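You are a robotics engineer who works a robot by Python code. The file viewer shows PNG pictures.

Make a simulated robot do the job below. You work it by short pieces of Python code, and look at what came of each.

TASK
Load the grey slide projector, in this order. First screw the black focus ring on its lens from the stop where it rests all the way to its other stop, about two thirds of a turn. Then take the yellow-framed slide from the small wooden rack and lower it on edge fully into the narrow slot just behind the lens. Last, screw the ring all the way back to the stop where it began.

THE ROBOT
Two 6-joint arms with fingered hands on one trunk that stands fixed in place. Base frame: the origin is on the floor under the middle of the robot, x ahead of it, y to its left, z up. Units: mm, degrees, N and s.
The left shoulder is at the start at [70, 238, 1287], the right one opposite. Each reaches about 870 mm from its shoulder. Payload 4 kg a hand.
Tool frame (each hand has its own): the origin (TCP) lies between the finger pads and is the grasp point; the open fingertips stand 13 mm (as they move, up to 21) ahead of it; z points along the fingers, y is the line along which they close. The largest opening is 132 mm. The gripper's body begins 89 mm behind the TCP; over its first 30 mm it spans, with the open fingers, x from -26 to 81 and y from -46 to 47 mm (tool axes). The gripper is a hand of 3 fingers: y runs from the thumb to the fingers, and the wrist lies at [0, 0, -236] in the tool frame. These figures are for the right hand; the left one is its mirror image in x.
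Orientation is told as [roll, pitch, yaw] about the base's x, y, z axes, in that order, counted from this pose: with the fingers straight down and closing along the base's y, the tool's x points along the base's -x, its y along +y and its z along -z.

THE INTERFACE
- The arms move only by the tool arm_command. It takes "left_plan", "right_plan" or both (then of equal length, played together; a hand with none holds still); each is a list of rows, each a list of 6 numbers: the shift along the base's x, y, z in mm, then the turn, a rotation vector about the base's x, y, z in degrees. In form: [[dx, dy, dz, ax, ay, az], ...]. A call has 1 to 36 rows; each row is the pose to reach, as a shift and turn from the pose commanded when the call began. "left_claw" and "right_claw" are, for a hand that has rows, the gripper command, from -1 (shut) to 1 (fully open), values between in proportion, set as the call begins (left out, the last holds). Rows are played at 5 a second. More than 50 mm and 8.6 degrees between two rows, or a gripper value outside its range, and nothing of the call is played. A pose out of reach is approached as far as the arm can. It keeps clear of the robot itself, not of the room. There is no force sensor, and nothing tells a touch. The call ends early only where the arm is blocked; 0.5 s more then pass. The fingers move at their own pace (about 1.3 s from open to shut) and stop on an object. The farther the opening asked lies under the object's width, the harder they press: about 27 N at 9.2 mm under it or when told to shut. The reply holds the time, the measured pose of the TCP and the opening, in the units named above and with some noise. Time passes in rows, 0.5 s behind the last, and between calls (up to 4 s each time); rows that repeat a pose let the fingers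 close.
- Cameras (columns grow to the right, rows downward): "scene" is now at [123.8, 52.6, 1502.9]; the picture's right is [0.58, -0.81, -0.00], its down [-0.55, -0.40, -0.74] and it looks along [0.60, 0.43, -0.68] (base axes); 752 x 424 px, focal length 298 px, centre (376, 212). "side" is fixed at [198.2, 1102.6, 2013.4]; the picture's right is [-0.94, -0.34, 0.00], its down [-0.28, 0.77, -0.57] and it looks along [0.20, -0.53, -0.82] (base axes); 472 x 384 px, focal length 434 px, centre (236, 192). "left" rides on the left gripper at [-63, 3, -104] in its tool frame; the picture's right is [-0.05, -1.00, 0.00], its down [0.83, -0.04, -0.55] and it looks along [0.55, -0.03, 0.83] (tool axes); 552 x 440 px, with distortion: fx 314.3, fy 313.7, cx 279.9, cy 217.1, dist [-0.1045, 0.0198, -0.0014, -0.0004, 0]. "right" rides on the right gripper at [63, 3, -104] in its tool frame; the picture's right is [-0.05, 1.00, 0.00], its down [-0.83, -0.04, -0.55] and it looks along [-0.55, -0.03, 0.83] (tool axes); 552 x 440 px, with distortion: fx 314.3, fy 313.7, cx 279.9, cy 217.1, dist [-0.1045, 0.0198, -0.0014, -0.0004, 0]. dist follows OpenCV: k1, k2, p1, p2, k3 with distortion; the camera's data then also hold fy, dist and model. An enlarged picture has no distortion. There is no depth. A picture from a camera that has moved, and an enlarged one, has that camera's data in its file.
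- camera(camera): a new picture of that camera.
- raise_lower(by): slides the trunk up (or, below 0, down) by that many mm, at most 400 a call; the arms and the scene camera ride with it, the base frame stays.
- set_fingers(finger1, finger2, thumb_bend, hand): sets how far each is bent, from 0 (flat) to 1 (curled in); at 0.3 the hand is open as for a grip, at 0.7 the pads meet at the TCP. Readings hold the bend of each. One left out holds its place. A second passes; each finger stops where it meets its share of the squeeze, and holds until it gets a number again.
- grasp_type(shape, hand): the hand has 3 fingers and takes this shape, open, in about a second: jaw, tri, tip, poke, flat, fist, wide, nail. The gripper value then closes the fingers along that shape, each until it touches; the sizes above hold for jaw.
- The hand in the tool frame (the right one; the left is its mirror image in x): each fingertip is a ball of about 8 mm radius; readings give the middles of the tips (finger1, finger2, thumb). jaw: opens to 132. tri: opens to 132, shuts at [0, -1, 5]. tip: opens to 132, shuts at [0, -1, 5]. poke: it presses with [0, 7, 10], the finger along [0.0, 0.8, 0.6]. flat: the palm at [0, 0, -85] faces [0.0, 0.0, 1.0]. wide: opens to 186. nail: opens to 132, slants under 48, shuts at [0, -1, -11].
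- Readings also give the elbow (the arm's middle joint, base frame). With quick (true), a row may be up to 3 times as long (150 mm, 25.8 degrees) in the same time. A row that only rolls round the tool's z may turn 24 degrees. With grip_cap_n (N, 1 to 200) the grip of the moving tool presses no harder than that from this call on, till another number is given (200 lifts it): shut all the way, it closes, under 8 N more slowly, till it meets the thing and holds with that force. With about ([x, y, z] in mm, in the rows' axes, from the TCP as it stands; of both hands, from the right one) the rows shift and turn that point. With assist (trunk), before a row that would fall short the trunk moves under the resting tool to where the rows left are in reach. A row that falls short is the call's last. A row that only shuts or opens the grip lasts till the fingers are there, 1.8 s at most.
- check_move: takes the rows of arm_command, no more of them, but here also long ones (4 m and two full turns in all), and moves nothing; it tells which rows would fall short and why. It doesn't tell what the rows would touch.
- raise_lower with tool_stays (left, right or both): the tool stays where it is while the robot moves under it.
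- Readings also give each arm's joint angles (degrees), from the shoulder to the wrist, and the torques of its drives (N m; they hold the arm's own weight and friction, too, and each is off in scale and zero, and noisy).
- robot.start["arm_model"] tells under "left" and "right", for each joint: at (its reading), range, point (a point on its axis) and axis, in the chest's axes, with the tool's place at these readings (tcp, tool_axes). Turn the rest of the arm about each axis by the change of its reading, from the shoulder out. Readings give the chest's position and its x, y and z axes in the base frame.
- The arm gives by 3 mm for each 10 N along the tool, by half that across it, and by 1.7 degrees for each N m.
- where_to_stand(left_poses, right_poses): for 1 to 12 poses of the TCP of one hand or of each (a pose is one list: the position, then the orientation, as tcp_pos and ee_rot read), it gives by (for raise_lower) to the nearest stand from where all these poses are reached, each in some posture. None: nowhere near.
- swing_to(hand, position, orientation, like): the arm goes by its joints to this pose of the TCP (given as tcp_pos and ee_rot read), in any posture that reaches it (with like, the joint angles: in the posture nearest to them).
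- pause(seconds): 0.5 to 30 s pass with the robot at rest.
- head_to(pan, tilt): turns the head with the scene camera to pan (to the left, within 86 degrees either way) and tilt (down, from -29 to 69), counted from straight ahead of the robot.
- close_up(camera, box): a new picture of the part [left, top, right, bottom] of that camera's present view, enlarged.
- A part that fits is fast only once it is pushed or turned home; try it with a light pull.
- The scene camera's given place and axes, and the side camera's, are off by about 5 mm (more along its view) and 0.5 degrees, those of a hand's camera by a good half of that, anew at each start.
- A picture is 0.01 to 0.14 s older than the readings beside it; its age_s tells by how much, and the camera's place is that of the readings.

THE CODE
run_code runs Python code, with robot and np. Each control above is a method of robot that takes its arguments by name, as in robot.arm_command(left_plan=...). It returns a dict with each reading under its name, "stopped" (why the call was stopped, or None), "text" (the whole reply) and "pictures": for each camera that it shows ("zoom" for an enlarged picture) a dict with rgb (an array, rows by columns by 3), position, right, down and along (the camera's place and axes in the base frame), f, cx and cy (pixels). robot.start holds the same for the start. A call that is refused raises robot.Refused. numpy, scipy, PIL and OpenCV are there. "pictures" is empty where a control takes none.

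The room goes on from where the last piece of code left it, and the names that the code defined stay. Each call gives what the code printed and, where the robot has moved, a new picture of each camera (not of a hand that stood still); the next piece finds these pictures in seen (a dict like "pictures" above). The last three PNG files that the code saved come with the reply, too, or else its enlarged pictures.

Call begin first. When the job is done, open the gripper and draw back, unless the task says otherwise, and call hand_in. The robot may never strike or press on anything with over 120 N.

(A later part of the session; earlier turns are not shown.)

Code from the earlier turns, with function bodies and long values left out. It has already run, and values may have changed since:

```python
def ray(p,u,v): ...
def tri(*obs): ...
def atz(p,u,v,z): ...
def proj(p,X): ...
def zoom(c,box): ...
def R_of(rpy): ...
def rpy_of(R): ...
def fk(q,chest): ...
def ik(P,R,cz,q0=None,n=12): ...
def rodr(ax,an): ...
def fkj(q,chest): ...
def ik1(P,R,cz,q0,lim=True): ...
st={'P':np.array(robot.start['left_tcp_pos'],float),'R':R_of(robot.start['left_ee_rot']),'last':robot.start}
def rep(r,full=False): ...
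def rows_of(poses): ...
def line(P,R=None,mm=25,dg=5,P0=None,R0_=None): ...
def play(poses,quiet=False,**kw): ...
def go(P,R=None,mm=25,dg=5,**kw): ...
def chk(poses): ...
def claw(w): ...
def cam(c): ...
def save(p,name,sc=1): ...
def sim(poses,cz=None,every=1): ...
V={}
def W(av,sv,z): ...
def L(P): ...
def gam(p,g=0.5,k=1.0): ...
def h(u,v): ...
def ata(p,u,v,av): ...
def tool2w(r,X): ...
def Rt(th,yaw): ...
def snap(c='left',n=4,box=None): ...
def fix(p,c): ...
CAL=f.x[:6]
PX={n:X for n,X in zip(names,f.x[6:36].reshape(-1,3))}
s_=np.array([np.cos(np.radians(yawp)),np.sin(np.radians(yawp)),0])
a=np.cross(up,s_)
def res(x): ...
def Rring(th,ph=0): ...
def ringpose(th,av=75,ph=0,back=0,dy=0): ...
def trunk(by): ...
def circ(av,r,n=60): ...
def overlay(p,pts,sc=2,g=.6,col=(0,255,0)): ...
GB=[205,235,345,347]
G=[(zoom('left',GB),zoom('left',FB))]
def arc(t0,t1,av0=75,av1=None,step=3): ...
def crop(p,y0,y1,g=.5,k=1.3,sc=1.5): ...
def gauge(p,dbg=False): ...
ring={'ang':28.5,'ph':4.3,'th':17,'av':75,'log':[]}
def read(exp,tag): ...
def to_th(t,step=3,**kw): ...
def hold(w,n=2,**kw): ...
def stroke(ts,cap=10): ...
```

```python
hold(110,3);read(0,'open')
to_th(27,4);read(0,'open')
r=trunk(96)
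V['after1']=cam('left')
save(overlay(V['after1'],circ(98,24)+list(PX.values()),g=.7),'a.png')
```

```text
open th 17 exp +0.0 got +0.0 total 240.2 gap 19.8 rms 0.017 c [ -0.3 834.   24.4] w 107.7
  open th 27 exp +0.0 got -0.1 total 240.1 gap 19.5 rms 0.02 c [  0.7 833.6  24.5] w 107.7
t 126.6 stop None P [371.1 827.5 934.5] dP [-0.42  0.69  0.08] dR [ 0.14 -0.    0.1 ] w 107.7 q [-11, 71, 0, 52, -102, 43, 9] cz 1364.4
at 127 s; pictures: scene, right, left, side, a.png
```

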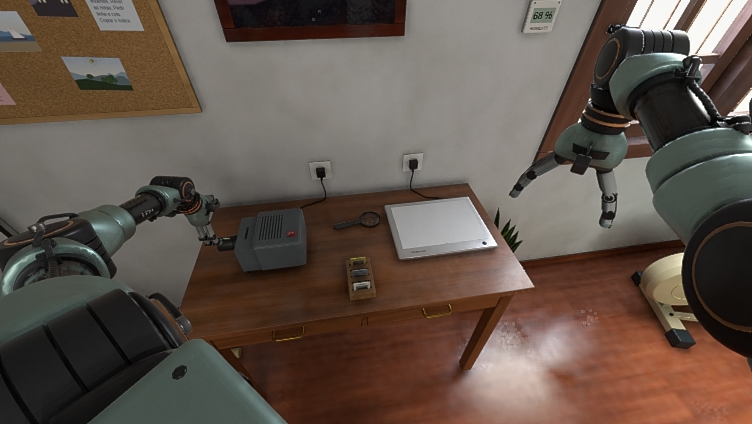

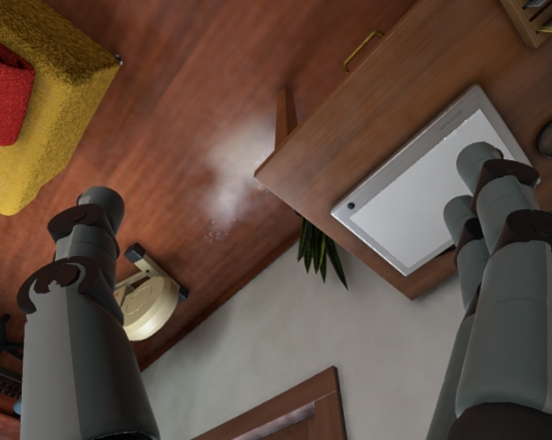

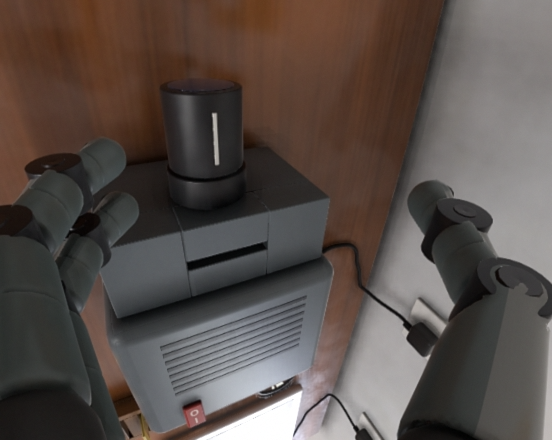

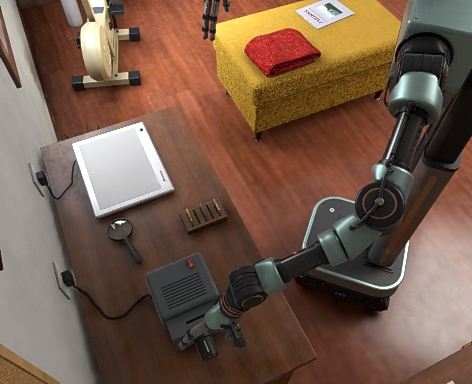

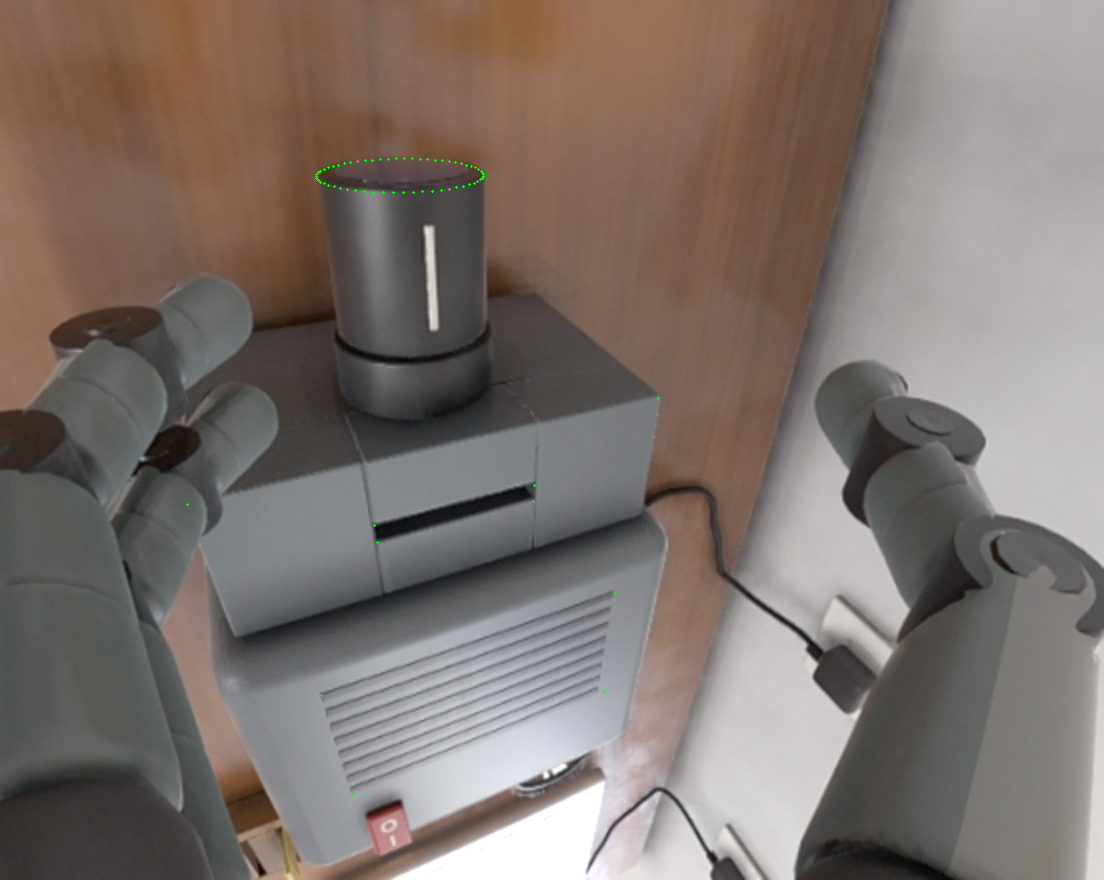

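```python
TAU=8
def Rsl(yaw,tau=TAU):
    # wrist leans toward the tool's +x by tau
    Rb=R_of([0,0,yaw]);return Rb@rodr(np.array([0,1.,0]),-np.radians(tau))
print(Rsl(44.8)[:,2]@s_,Rsl(134.8)[:,2]@a)
Y=np.array([593,458,810.])
pa=line(W(20,-40,985),Rring(14),25,6)
pb=line([500,600,1000],R_of([0,0,134.8]),35,6,*pa[-1])
pc=line(Y+[0,0,190],Rsl(134.8),35,6,*pb[-1])
sim(pa+pb+pc,every=3)
play(pa+pb+pc)
r=trunk(-110)
robot.pause(seconds=.5)
V['k1']=cam('left');V['k1z']=zoom('left',[170,40,380,208]);save(V['k1z'],'a.png',2)
```

```text
0.1391731009600654 0.13917310096006544
0 [374. 810. 947.] [ -11.   73.    0.   54. -103.   48.   11.] 0.0 elbow [  83.  544. 1267.]
3 [383. 761. 985.] [-12.  79.   0.  63. -99.  61.  19.] 0.0 elbow [  87.  553. 1300.]
6 [442. 680. 992.] [  14.   62.    0.   66. -123.   86.   24.] 0.0 elbow [ 135.  523. 1229.]
9 [ 500.  600. 1000.] [  32.   47.    0.   62. -141.  101.   24.] 0.0 elbow [ 213.  472. 1196.]
12 [ 556.  515. 1000.] [  41.   32.    0.   61. -160.  107.   28.] 0.0 elbow [ 272.  407. 1179.]
13 [ 574.  486. 1000.] [  44.   27.    0.   58. -164.  108.   29.] 15.7 elbow [ 293.  382. 1182.]
14 [ 593.  458. 1000.] [  48.   22.    0.   54. -164.  108.   30.] 54.0 elbow [ 312.  357. 1189.]
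t 130.5 stop None P [567.2 496.3 999.7] dP [-25.8  38.3  -0.3] dR [-1.92 -1.76 -0.19] w 107.7 q [42, 29, 0, 61, -163, 109, 29] cz 1365.5
t 132.4 stop None P [567.6 496.5 892.5] dP [-25.4  38.5   2.5] dR [-1.92 -1.76 -0.09] w 107.7 q [42, 29, 0, 61, -163, 108, 29] cz 1257.1
at 133 s; pictures: scene, right, left, side, a.png
```

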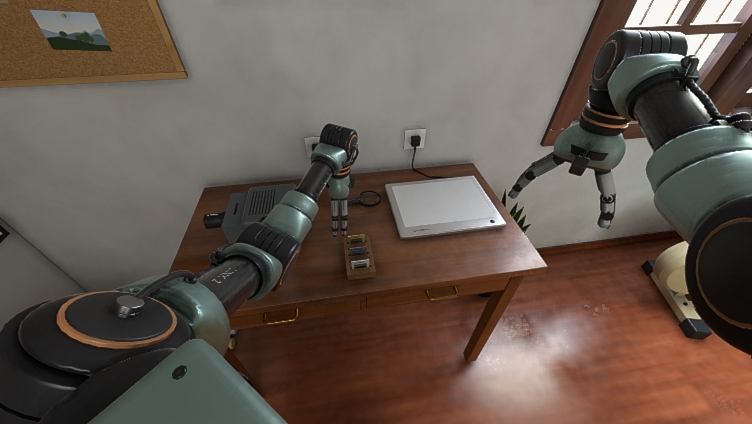

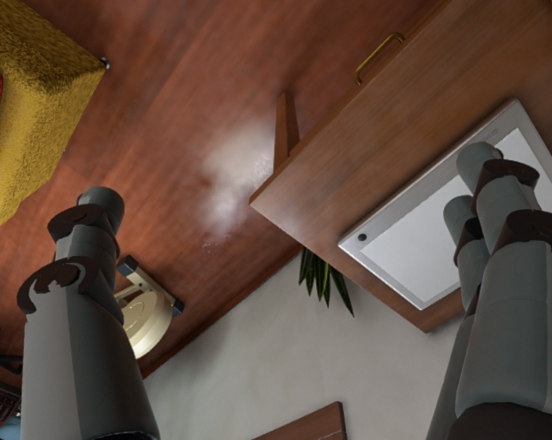

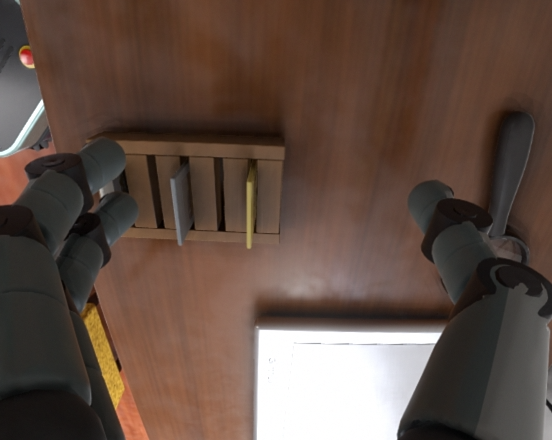

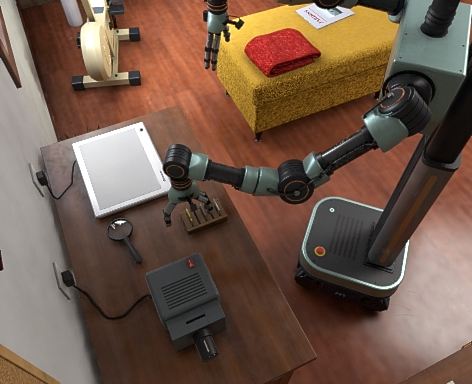

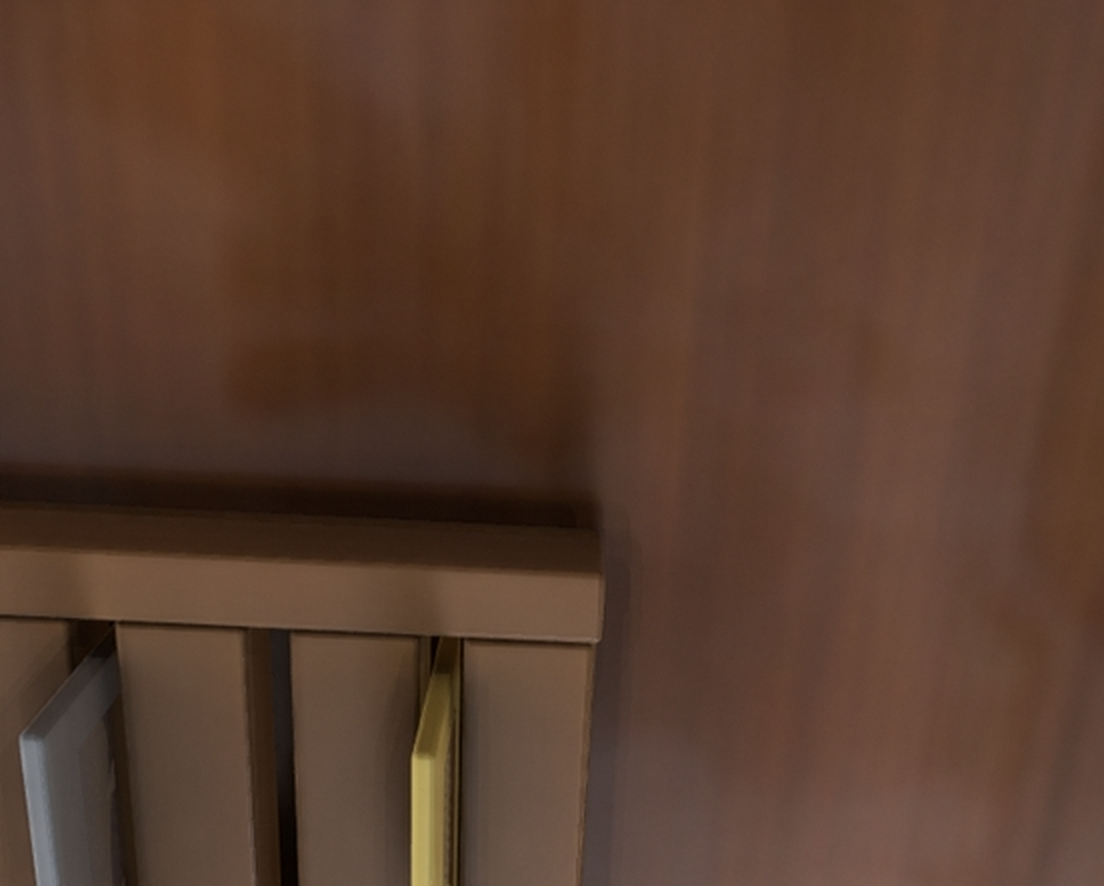

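```python
r=st['last'];st['P']=np.array(r['left_tcp_pos'],float);st['R']=R_of(r['left_ee_rot'])
q0=np.array(r['left_joint angles'])
for cz in [1320,1280,1240,1200,1150,1100]:
    for tau in [8,-8,-12]:
        out=[]
        for z in [806,870]:
            q,e,_=ik1(np.array([593,458,z]),Rsl(134.8,tau),cz,q0,lim=False);out.append((q.round().astype(int).tolist(),round(e)))
        print(cz,tau,out)
print('slot')
for cz in [1300,1260,1220]:
    for yaw,tau in [(44.8,8),(224.8,-8),(224.8,-12)]:
        out=[]
        for z in [894,950]:
            q,e,_=ik1(W(0,0,z),Rsl(yaw,tau),cz,[6,67,0,56,-115,71,99 if yaw>100 else -78],lim=False);out.append((q.round().astype(int).tolist(),round(e)))
        print(cz,yaw,tau,out)
```

```text
1320 8 [([58, 18, 0, 9, -178, 71, 28], 6), ([48, 20, 0, 39, -174, 93, 30], 0)]
1320 -8 [([40, 24, 0, 37, -154, 77, 24], 0), ([37, 27, 0, 53, -152, 90, 29], 0)]
1320 -12 [([38, 26, 0, 39, -148, 76, 23], 0), ([35, 29, 0, 55, -146, 88, 29], 0)]
1280 8 [([49, 19, 0, 32, -175, 87, 29], 0), ([47, 21, 0, 48, -173, 100, 30], 0)]
1280 -8 [([38, 26, 0, 48, -153, 85, 27], 0), ([38, 29, 0, 59, -150, 96, 31], 0)]
1280 -12 [([36, 28, 0, 50, -147, 84, 27], 0), ([36, 31, 0, 61, -145, 94, 31], 0)]
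1240 8 [([47, 20, 0, 43, -173, 96, 30], 0), ([48, 22, 0, 53, -172, 107, 30], 0)]
1240 -8 [([37, 28, 0, 56, -151, 92, 30], 0), ([39, 30, 0, 64, -149, 101, 33], 0)]
1240 -12 [([35, 30, 0, 57, -146, 90, 30], 0), ([37, 32, 0, 65, -144, 99, 34], 0)]
1200 8 [([47, 21, 0, 50, -173, 103, 30], 0), ([50, 22, 0, 57, -172, 112, 30], 0)]
1200 -8 [([38, 29, 0, 61, -150, 98, 32], 0), ([41, 31, 0, 67, -148, 107, 35], 0)]
1200 -12 [([36, 31, 0, 63, -144, 96, 32], 0), ([39, 33, 0, 69, -143, 104, 36], 0)]
1150 8 [([49, 22, 0, 56, -172, 110, 30], 0), ([53, 23, 0, 60, -173, 119, 29], 0)]
1150 -8 [([41, 31, 0, 66, -149, 105, 34], 0), ([46, 32, 0, 69, -148, 113, 36], 0)]
1150 -12 [([38, 33, 0, 68, -143, 102, 35], 0), ([43, 34, 0, 71, -142, 110, 37], 0)]
1100 8 [([52, 23, 0, 59, -173, 117, 29], 0), ([58, 23, 0, 60, -174, 124, 28], 0)]
1100 -8 [([44, 32, 0, 69, -148, 111, 36], 0), ([51, 32, 0, 70, -149, 119, 36], 0)]
1100 -12 [([42, 34, 0, 71, -142, 109, 37], 0), ([49, 35, 0, 72, -142, 116, 38], 0)]
slot
1300 44.8 8 [([42, 56, 0, 23, -141, 75, -95], 0), ([36, 60, 0, 37, -136, 84, -89], 0)]
1300 224.8 -8 [([42, 56, 0, 23, -142, 75, 85], 0), ([36, 60, 0, 37, -136, 84, 91], 0)]
1300 224.8 -12 [([28, 59, 0, 38, -131, 74, 93], 0), ([25, 64, 0, 47, -127, 80, 97], 0)]
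1260 44.8 8 [([37, 59, 0, 34, -137, 82, -90], 0), ([37, 63, 0, 42, -135, 90, -87], 0)]
1260 224.8 -8 [([37, 59, 0, 34, -137, 82, 90], 0), ([37, 63, 0, 42, -135, 90, 93], 0)]
1260 224.8 -12 [([25, 63, 0, 45, -128, 78, 96], 0), ([25, 67, 0, 51, -125, 84, 99], 0)]
1220 44.8 8 [([36, 62, 0, 40, -135, 88, -88], 0), ([40, 65, 0, 44, -136, 95, -87], 0)]
1220 224.8 -8 [([37, 62, 0, 40, -135, 88, 92], 0), ([40, 65, 0, 44, -136, 95, 93], 0)]
1220 224.8 -12 [([25, 66, 0, 49, -125, 83, 98], 0), ([28, 70, 0, 53, -125, 89, 99], 0)]
at 133 s; pictures: none, as the robot has not moved
```

```python
TAU=-8
def safe(poses,**kw):
    t=robot.check_move(left_plan=rows_of(poses[:36]))['text']
    if 'every row is in reach' not in t: raise RuntimeError(t)
    return play(poses,**kw)
safe(line(Y+[0,0,80]-25*s_,Rsl(134.8,TAU),15,4));robot.pause(seconds=.5)
KB=[215,110,390,250]
V['k2']=zoom('left',KB)
safe(line(Y+[0,0,50]+25*s_,None,15,4));robot.pause(seconds=.5)
KB2=[130,120,305,260]
V['k3']=zoom('left',KB2)
save(gam(V['k2'],.8),'a.png',2);save(gam(V['k3'],.8),'b.png',2)
```

```text
t 134.9 stop None P [575.7 439.7 887.8] dP [ 0.44 -0.68 -2.2 ] dR [0.07 0.07 0.1 ] w 107.7 q [34, 31, 0, 74, -147, 104, 38] cz 1257.0
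t 136.6 stop None P [611.2 475.4 858.1] dP [ 0.46 -0.22 -1.9 ] dR [-0.14  0.28  0.06] w 107.7 q [44, 29, 0, 52, -152, 95, 28] cz 1257.8
at 137 s; pictures: scene, left, side, a.png, b.png
```

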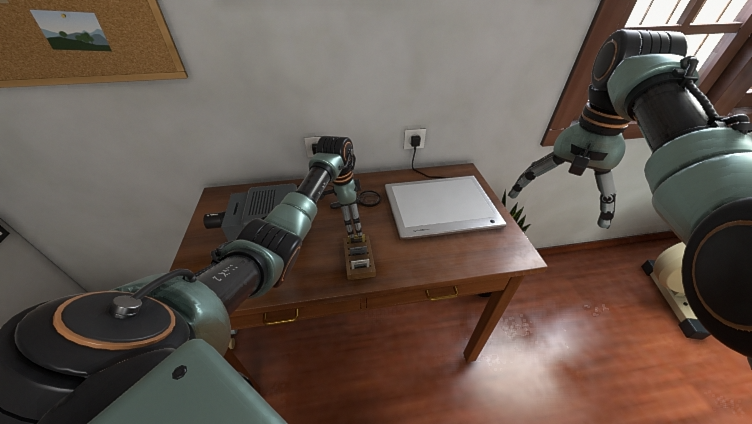

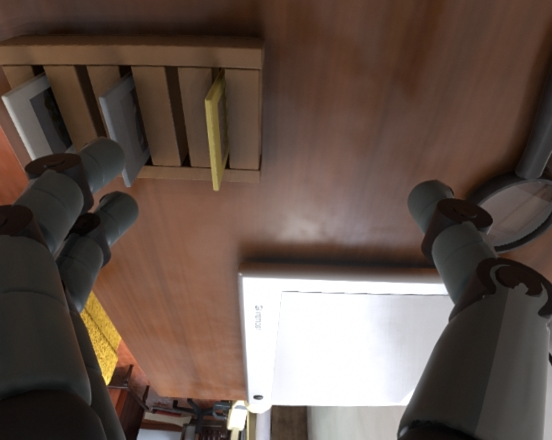

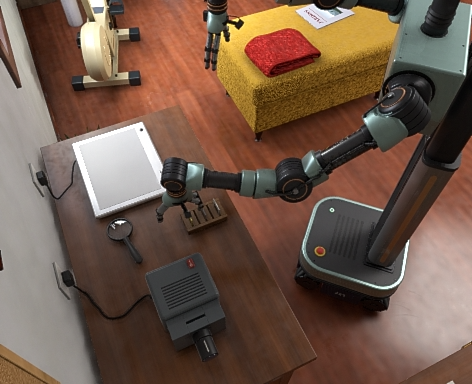

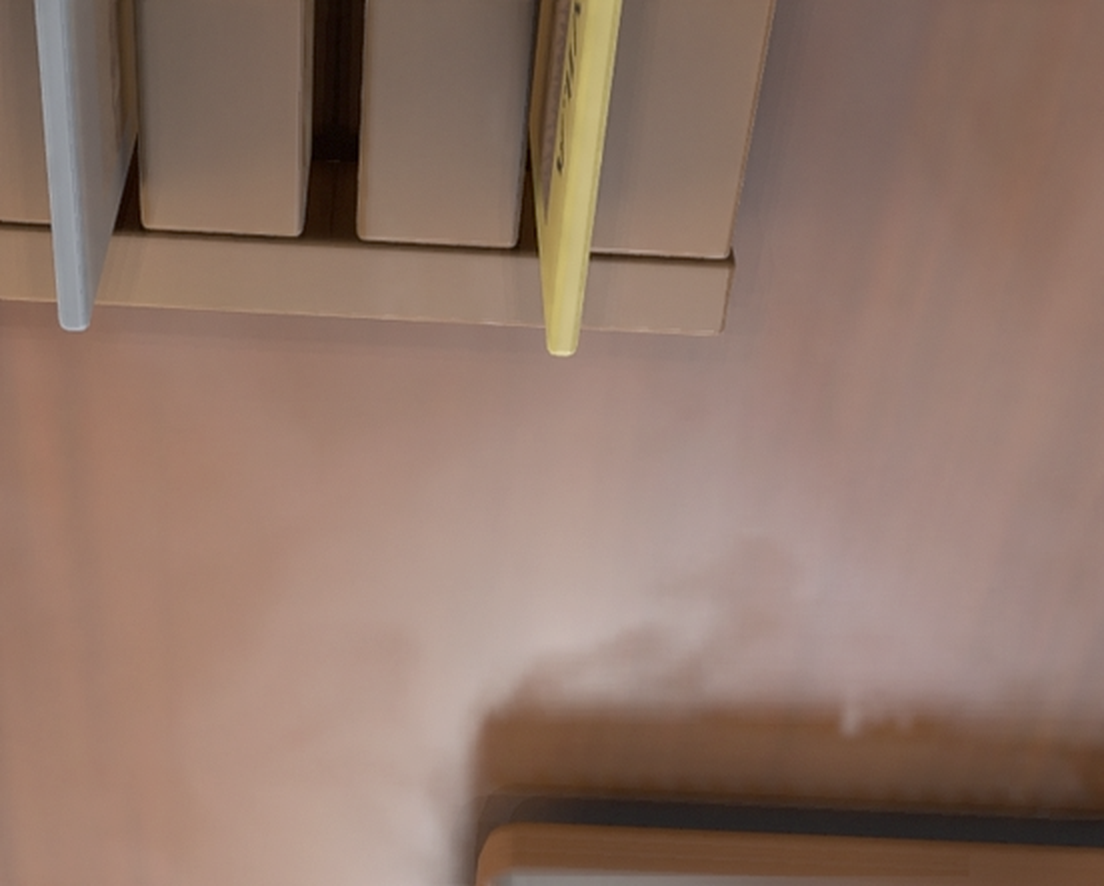

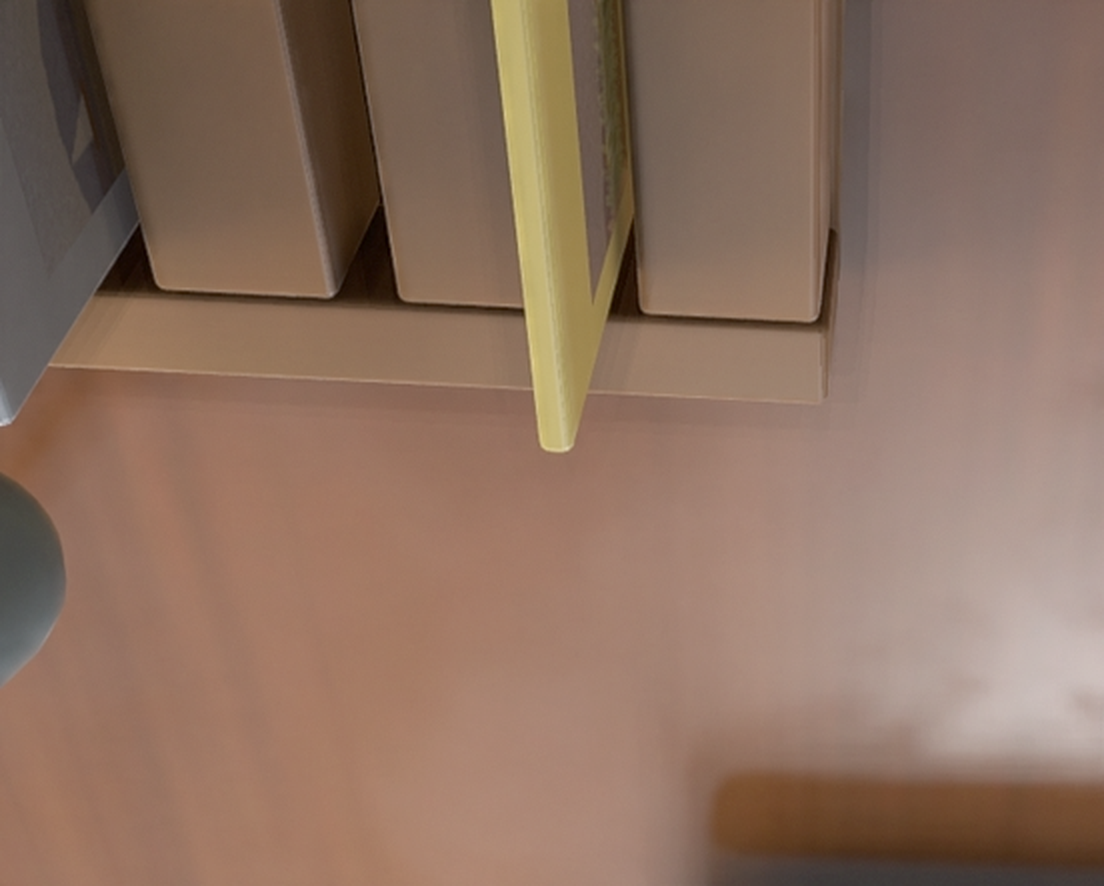

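```python
st['P']=st['P']+[.4,-.4,-2]
V['k4']=zoom('left',[110,40,320,208]);save(gam(V['k4'],.8),'a.png',2)
F_=lambda k:fix(V[k],CAL)
Yf,e=tri((F_('k2'),*h(562,353)),(F_('k3'),*h(556,449)),(F_('rack0'),405,358));print(Yf,e)
Yn,e=tri((F_('k1z'),*h(424,755)),(F_('rack0'),411,236),(fix(seen['left'],CAL),209,99));print(Yn,e)
```

```text
[607.19 436.19 820.95] [0.6, 1.0, 1.4]
[573.91 469.7  819.  ] [0.4, 0.9, 1.3]
at 137 s; pictures: a.png
```

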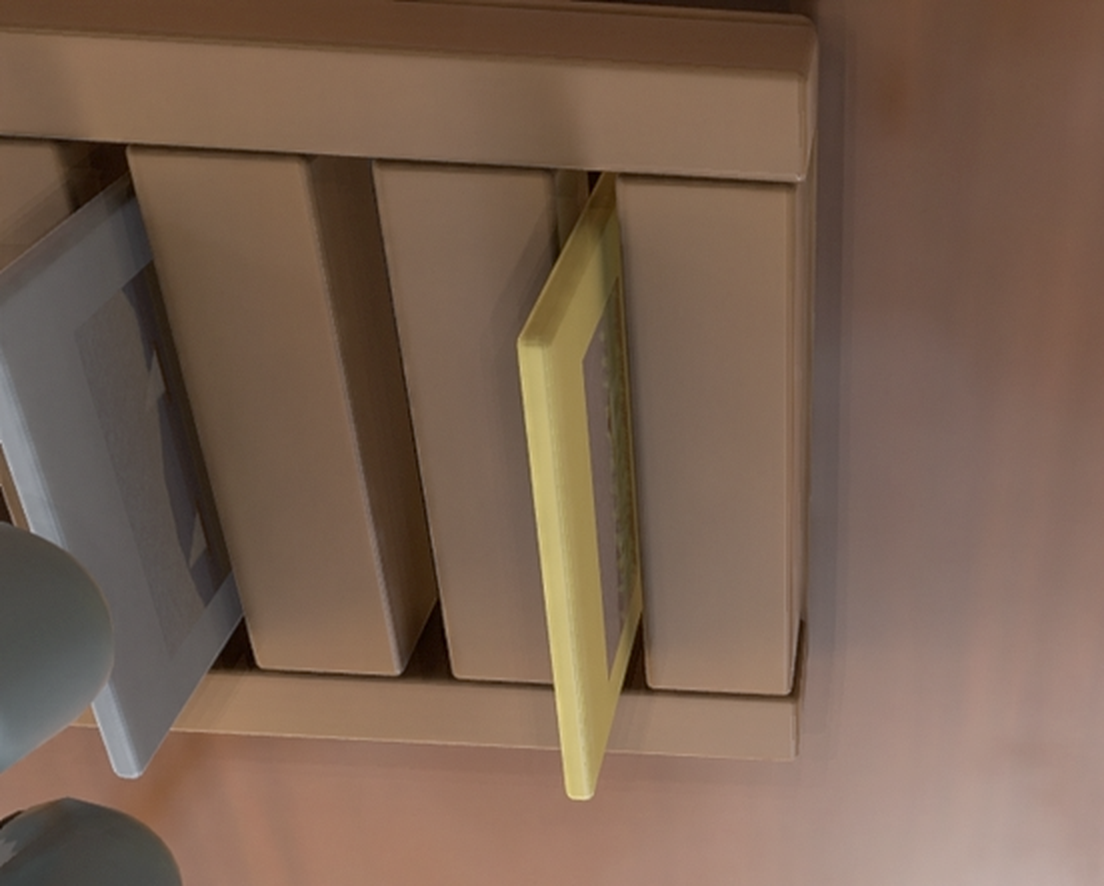

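```python
Ra=rodr(s_,np.radians(-8))
print((Ra@R_of([0,0,44.8]))[:,2]@a)
safe(line(Y+[0,0,62]+15*s_,Ra@R_of([0,0,44.8]),15,8));robot.pause(seconds=.5)
V['k5']=zoom('left',[150,40,400,240]);save(gam(V['k5'],.8),'a.png',2)
safe(line(Y+[0,0,62]-5*s_,Ra@R_of([0,0,134.8]),15,8))
safe(line(Y+[0,0,62]-15*s_,Ra@R_of([0,0,224.8]),15,8));robot.pause(seconds=.5)
V['k6']=zoom('left',[150,40,400,240]);save(gam(V['k6'],.8),'b.png',2)
```

```text
-0.13917310096006544
t 140.2 stop None P [603.1 468.4 870.7] dP [-0.54 -0.17 -1.3 ] dR [ 0.21 -0.07 -0.2 ] w 107.7 q [41, 30, 0, 58, -151, 98, -60] cz 1257.8
t 143.5 stop None P [589.7 455.1 873. ] dP [0.25 0.62 1.  ] dR [0.28 0.   0.13] w 107.7 q [37, 30, 0, 66, -149, 100, 34] cz 1257.8
t 146.3 stop None P [583.1 448.1 872.2] dP [0.74 0.67 0.2 ] dR [-0.14  0.14  0.  ] w 107.7 q [35, 30, 0, 69, -148, 102, 126] cz 1258.5
at 147 s; pictures: scene, left, side, a.png, b.png
```

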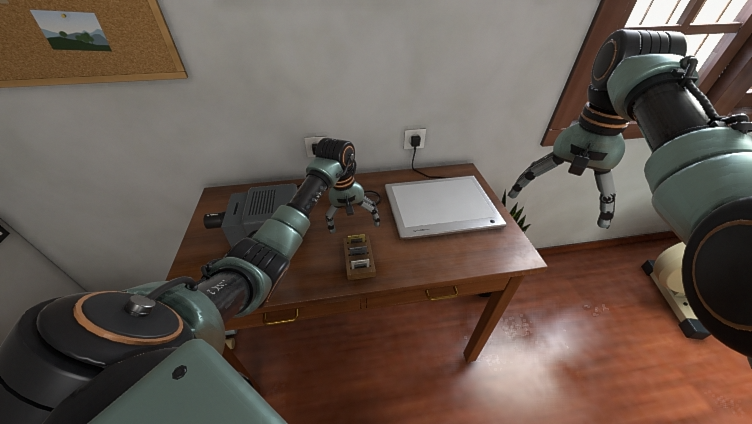

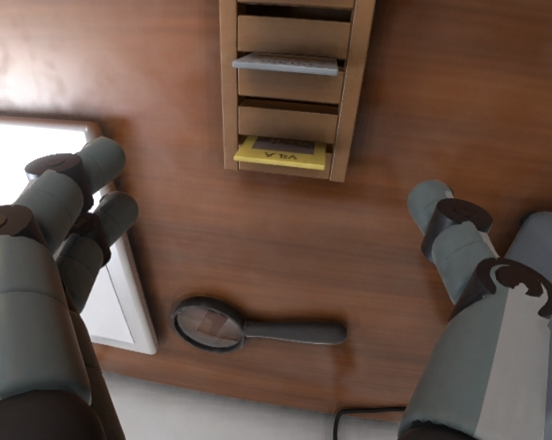

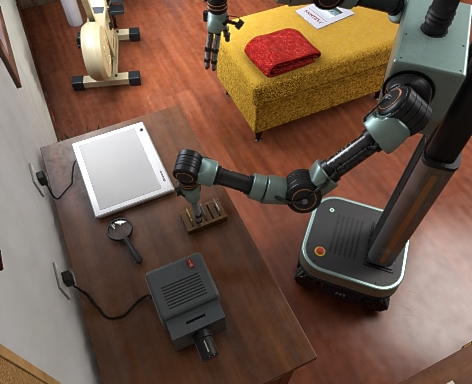

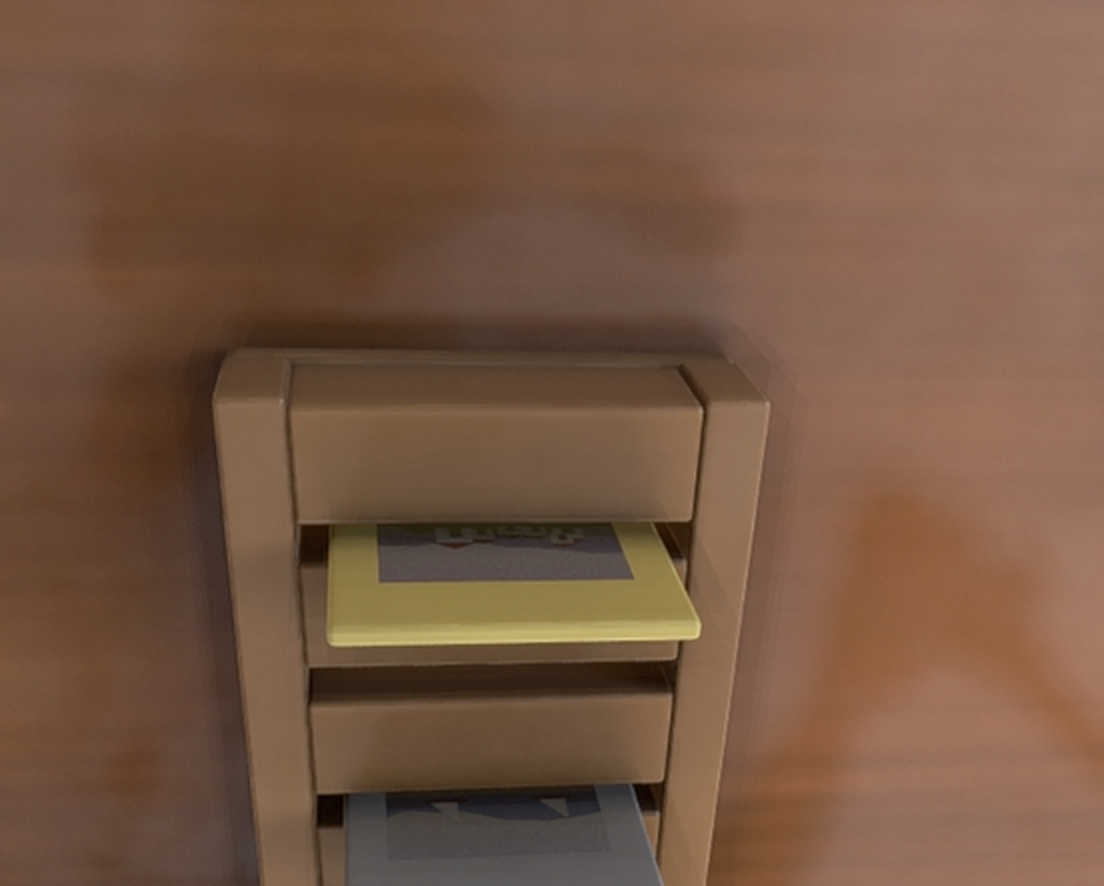

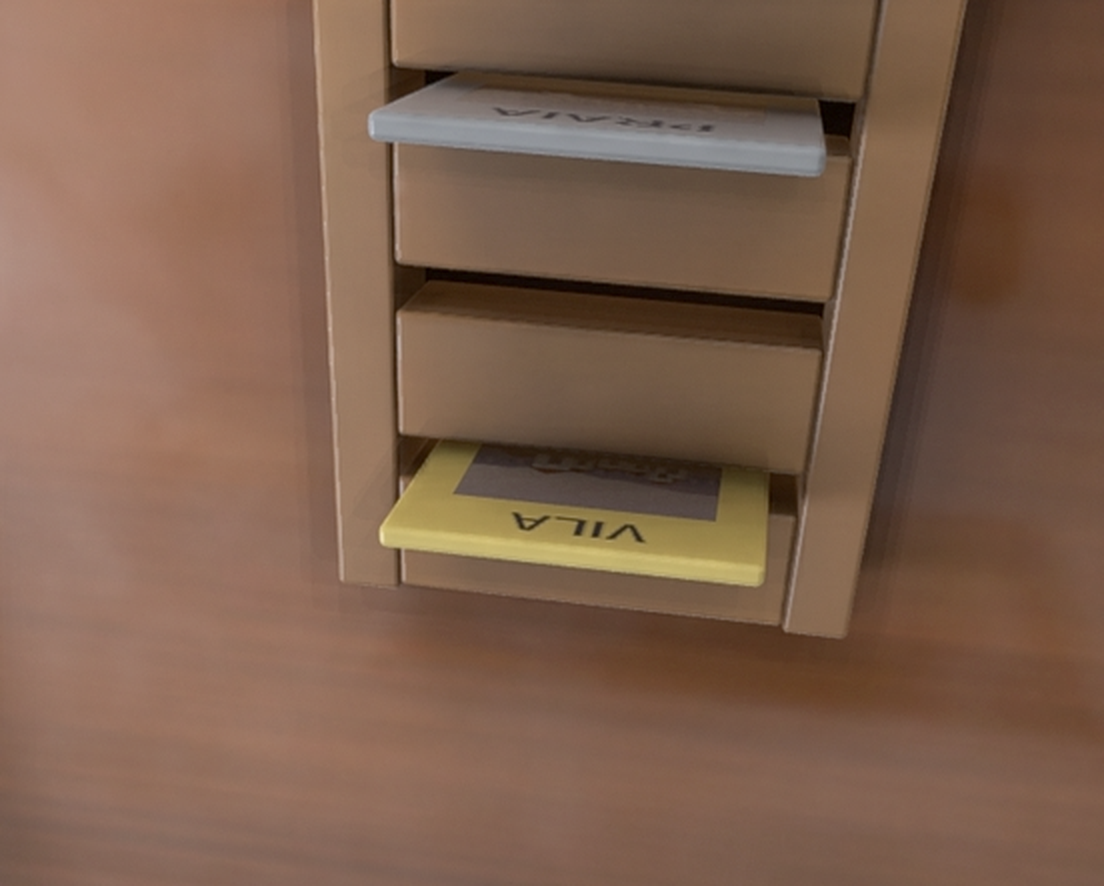

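```python
Yf,e=tri((F_('k2'),*h(562,353)),(F_('k4'),*h(580,797)),(F_('k5'),*h(701,630)),(F_('k6'),*h(381,537)));print(Yf,e)
Yn,e=tri((F_('k1z'),*h(424,755)),(F_('k4'),*h(535,343)),(F_('k5'),*h(328,636)),(F_('k6'),*h(764,577)));print(Yn,e)
d=Yn-Yf;print(np.linalg.norm(d),np.degrees(np.arctan2(d[1],d[0])))
for n,p,q in [('rack top +a',(215,401),(848,637)),('rack top -a',(769,403),(340,582)),('blk',(299,522),(795,514)),('blk',(691,521),None),('blk2',(308,666),(822,348)),('blk2',(676,659),(398,316))]:
    if q: X,e=tri((F_('k5'),*h(*p)),(F_('k6'),*h(*q)));print(n,X,(X-Yn)@s_,e)
# lean of the slide: near edge in the edge-on views
for k,pts in [('k4',[(535,343),(607,178)]),('k1z',[(424,755),(449,640)]),('rack0',None)]:
    if pts:
        o=[]
        for u in pts:
            oo,dd=ray(F_(k),*h(*u));X=oo+dd*((Yn-oo)@a)/(dd@a);o.append(X)
        print(k,[(round((X-Yn)@s_,1),round(X[2],1)) for X in o])
```

```text
[609.58 434.36 816.67] [0.8, 0.4, 0.8, 0.4]
[574.47 469.32 817.09] [0.7, 0.2, 0.5, 0.5]
49.54685690074451 135.11840332327702
rack top +a [579.27 495.22 787.82] 21.65540849170697 [0.8, 0.8]
rack top -a [635.52 438.95 788.07] 21.918634590537984 [0.0, 0.0]
blk [573.67 474.84 786.49] 3.3177240857250343 [0.5, 0.5]
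blk2 [556.38 457.87 786.33] -20.900441135323643 [0.5, 0.5]
blk2 [598.56 416.36 788.  ] -20.225509534688925 [0.2, 0.2]
k4 [(np.float64(0.1), np.float64(816.8)), (np.float64(-0.5), np.float64(770.1))]
k1z [(np.float64(-0.6), np.float64(817.8)), (np.float64(-0.6), np.float64(773.1))]
at 147 s; pictures: none, as the robot has not moved
```

```python
Yc=(Yn+Yf)/2
Rg=Rsl(135.0,-8)
Pg=Yc-[0,0,8]-4.5*Rg[:,2]
print(Pg)
safe(line(Pg+[0,0,55],Rg,15,8),left_claw=claw(16))
safe(line(Pg+[0,0,20],Rg,8,8));r=robot.pause(seconds=.5);rep(r);print(r['left_fingertips'])
V['p1']=zoom('left',[180,70,390,238]);save(gam(V['p1'],.8),'a.png',2)
z=zoom('scene',[315,200,405,290])
```

```text
[591.58 452.28 813.34]
t 149.6 stop None P [591.1 452.7 867.3] dP [-0.48  0.42 -1.04] dR [ 0.21  0.07 -0.09] w 15.4 q [37, 29, 0, 65, -150, 100, 34] cz 1258.5
t 151.0 stop None P [591.7 451.8 833.3] dP [ 0.12 -0.48 -0.04] dR [ 0.14  0.14 -0.  ] w 15.5 q [36, 28, 0, 61, -151, 95, 32] cz 1258.5
t 151.5 stop None P [591.7 451.9 833.5] dP [ 0.12 -0.38  0.16] dR [0.21 0.07 0.11] w 15.5 q [36, 28, 0, 61, -151, 95, 32] cz 1258.5
[[-12.1, 16.0, 5.1], [12.3, 16.1, 4.8], [-0.8, -17.9, 3.8]]
at 152 s; pictures: scene, left, side, a.png
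```

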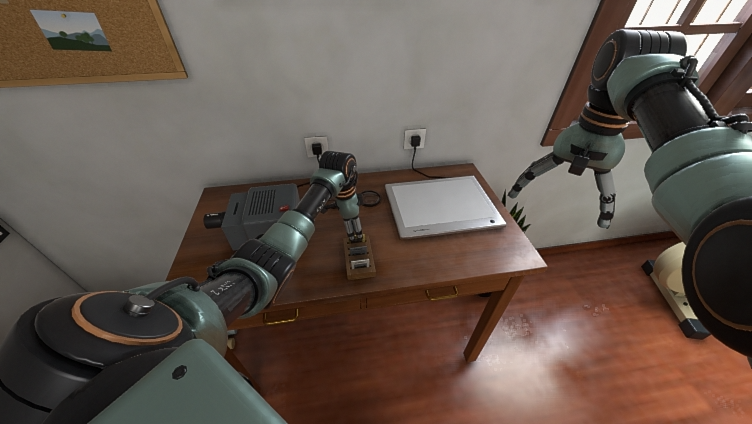

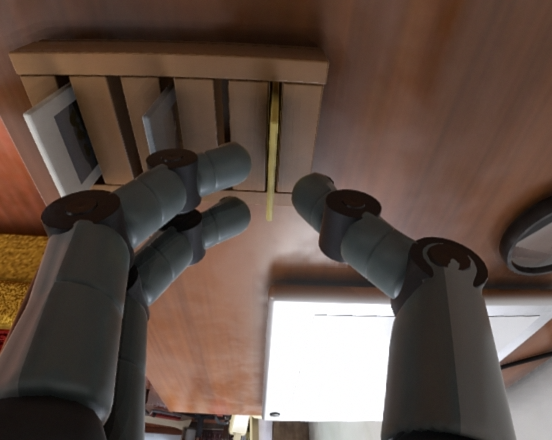

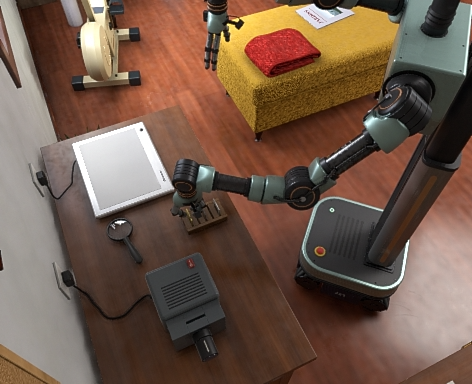

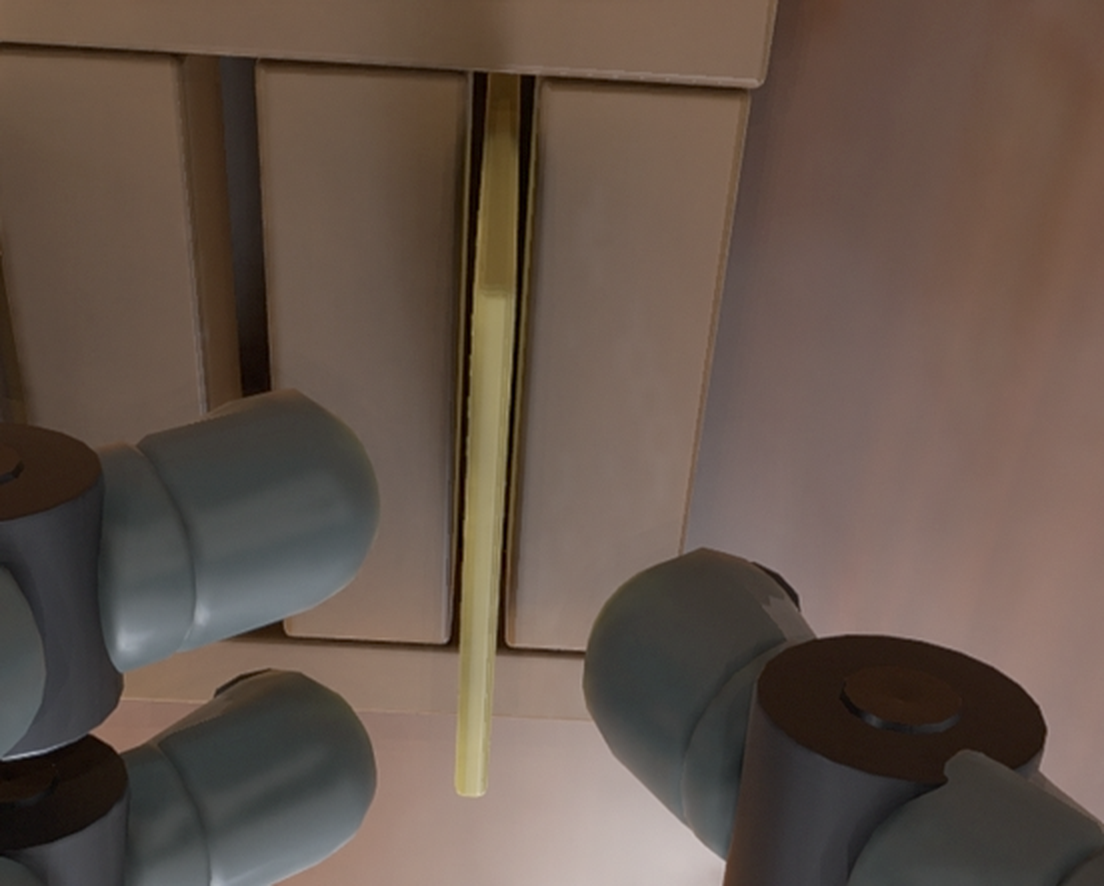

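```python
safe(line(Pg,Rg,5,8))
V['p2']=zoom('left',[180,70,390,283]);save(gam(V['p2'],.8),'a.png',2)
r=hold(0,4,grip_cap_n=10);rep(r);print(r['left_fingertips'],r['left_bend'])
V['p3']=zoom('left',[180,70,390,283]);save(gam(V['p3'],.8),'b.png',2)
```

```text
t 152.6 stop None P [591.4 451.4 813.6] dP [-0.18 -0.88  0.26] dR [0.21 0.07 0.11] w 15.5 q [36, 27, 0, 58, -151, 92, 31] cz 1258.5
t 154.4 stop None P [591.4 451.3 813.8] dP [-0.18 -0.98  0.46] dR [0.21 0.07 0.11] w 0.2 q [36, 27, 0, 58, -152, 92, 31] cz 1258.5
[[-11.9, 6.9, 5.3], [11.2, 7.8, 5.1], [0.3, -7.5, 4.6]] [0.7, 0.7, 0.71]
at 154 s; pictures: scene, left, side, a.png, b.png
```

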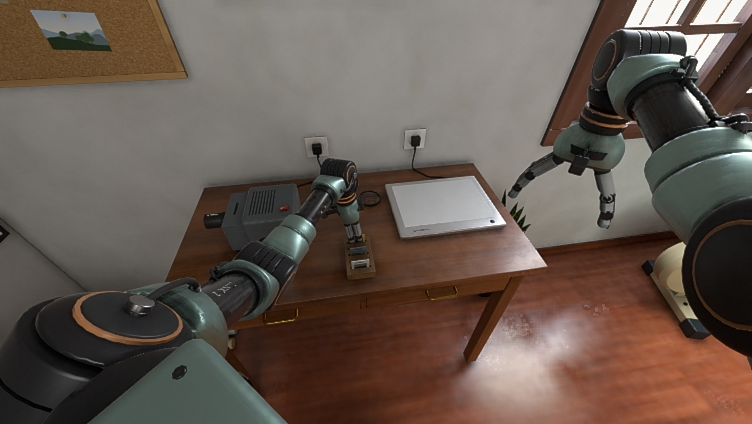

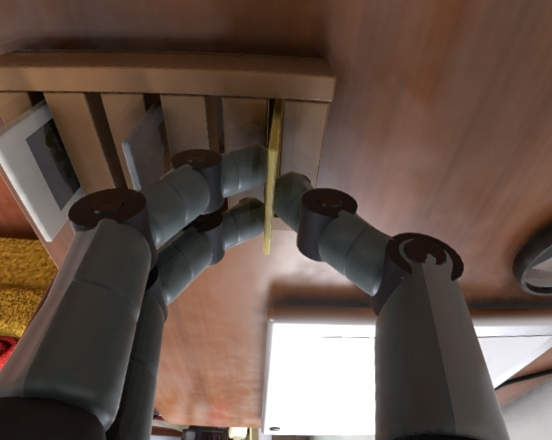

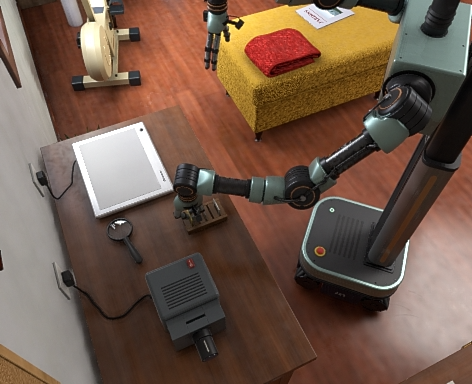

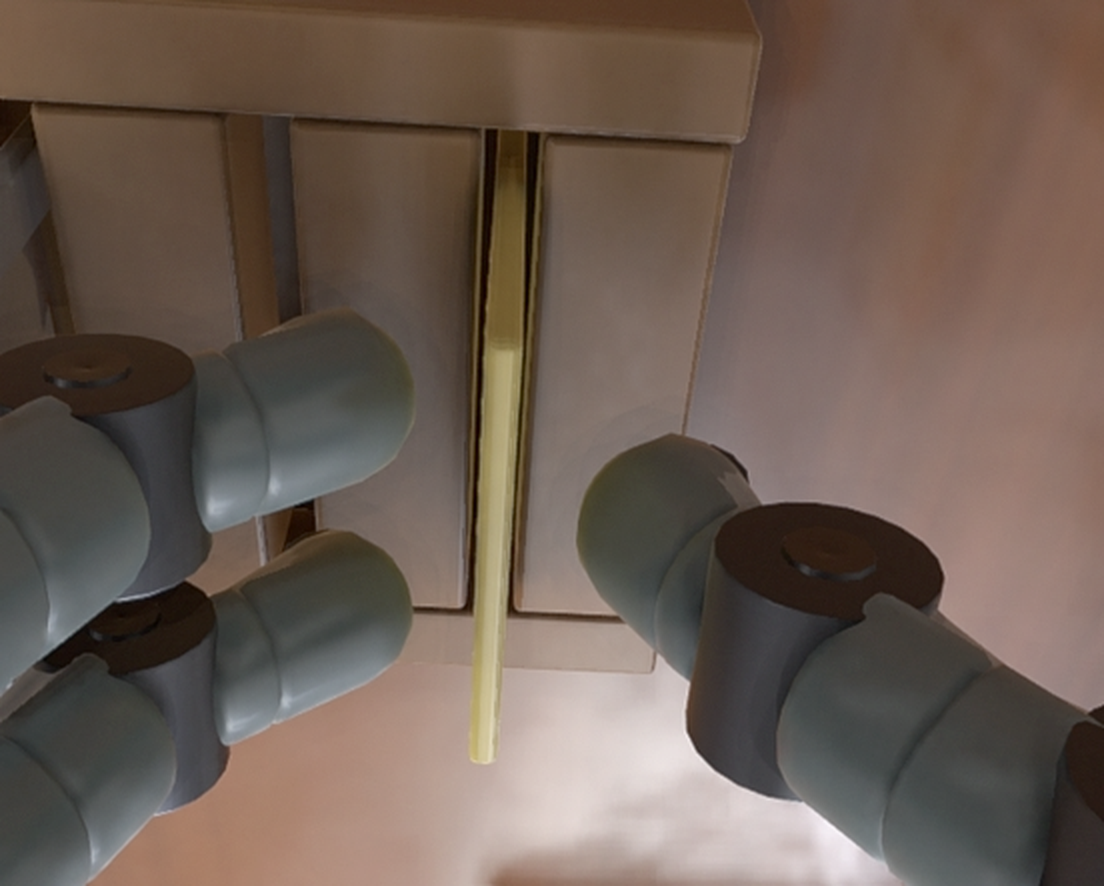

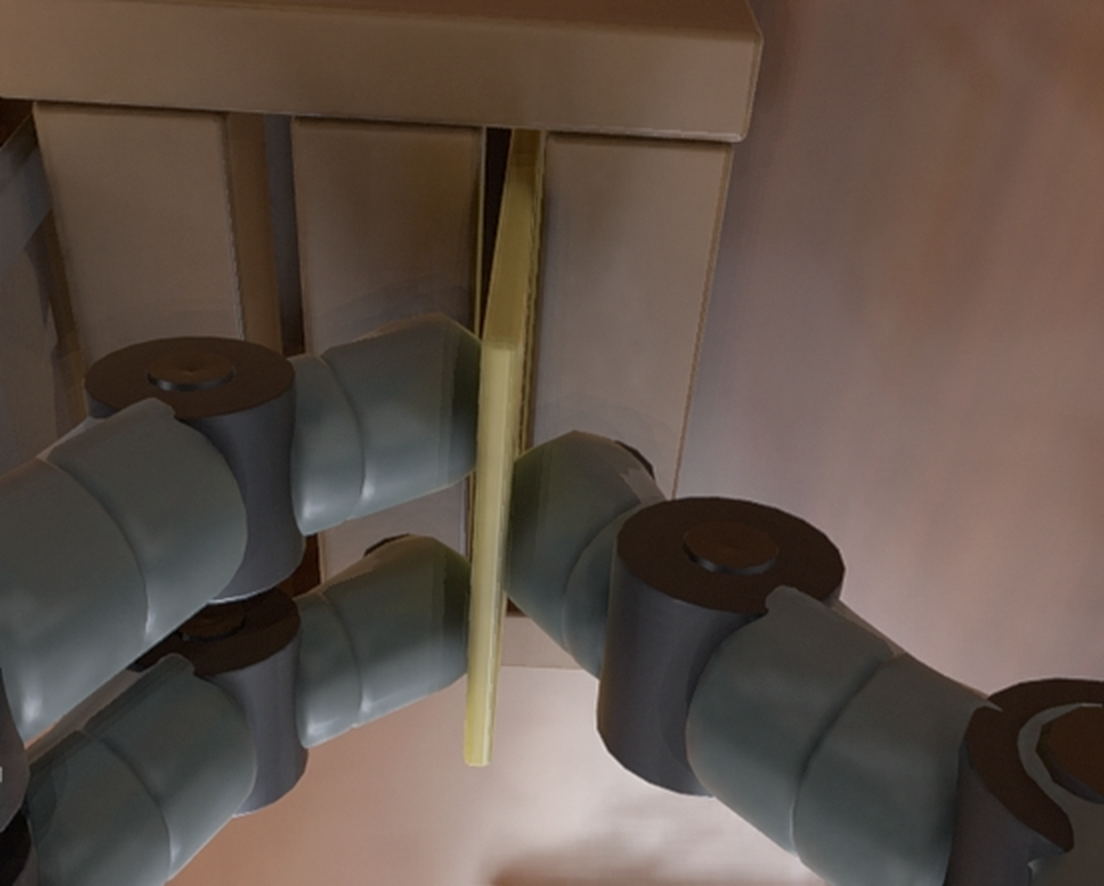

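```python
SB=[180,50,390,270]
safe(line(Pg+[0,0,14],Rg,3.5,8))
V['p4']=zoom('left',SB);save(gam(V['p4'],.8),'a.png',2)
r=safe(line(Pg+[0,0,45],Rg,5,8));print(r['left_fingertips'])
V['p5']=zoom('left',SB);save(gam(V['p5'],.8),'b.png',2)
V['p5s']=zoom('side',[160,170,240,240]);save(V['p5s'],'c.png',2)
```

```text
t 155.6 stop None P [592.1 452.2 827.6] dP [ 0.52 -0.08  0.26] dR [0.21 0.07 0.11] w 0.2 q [36, 28, 0, 60, -151, 94, 32] cz 1258.5
t 157.4 stop None P [590.5 453.  858.9] dP [-1.08  0.72  0.56] dR [0.28 0.   0.13] w 0.2 q [36, 29, 0, 64, -150, 98, 34] cz 1258.5
[[-11.9, 6.9, 5.3], [11.2, 7.8, 5.1], [0.3, -7.5, 4.6]]
at 157 s; pictures: scene, left, side, a.png, b.png, c.png
```

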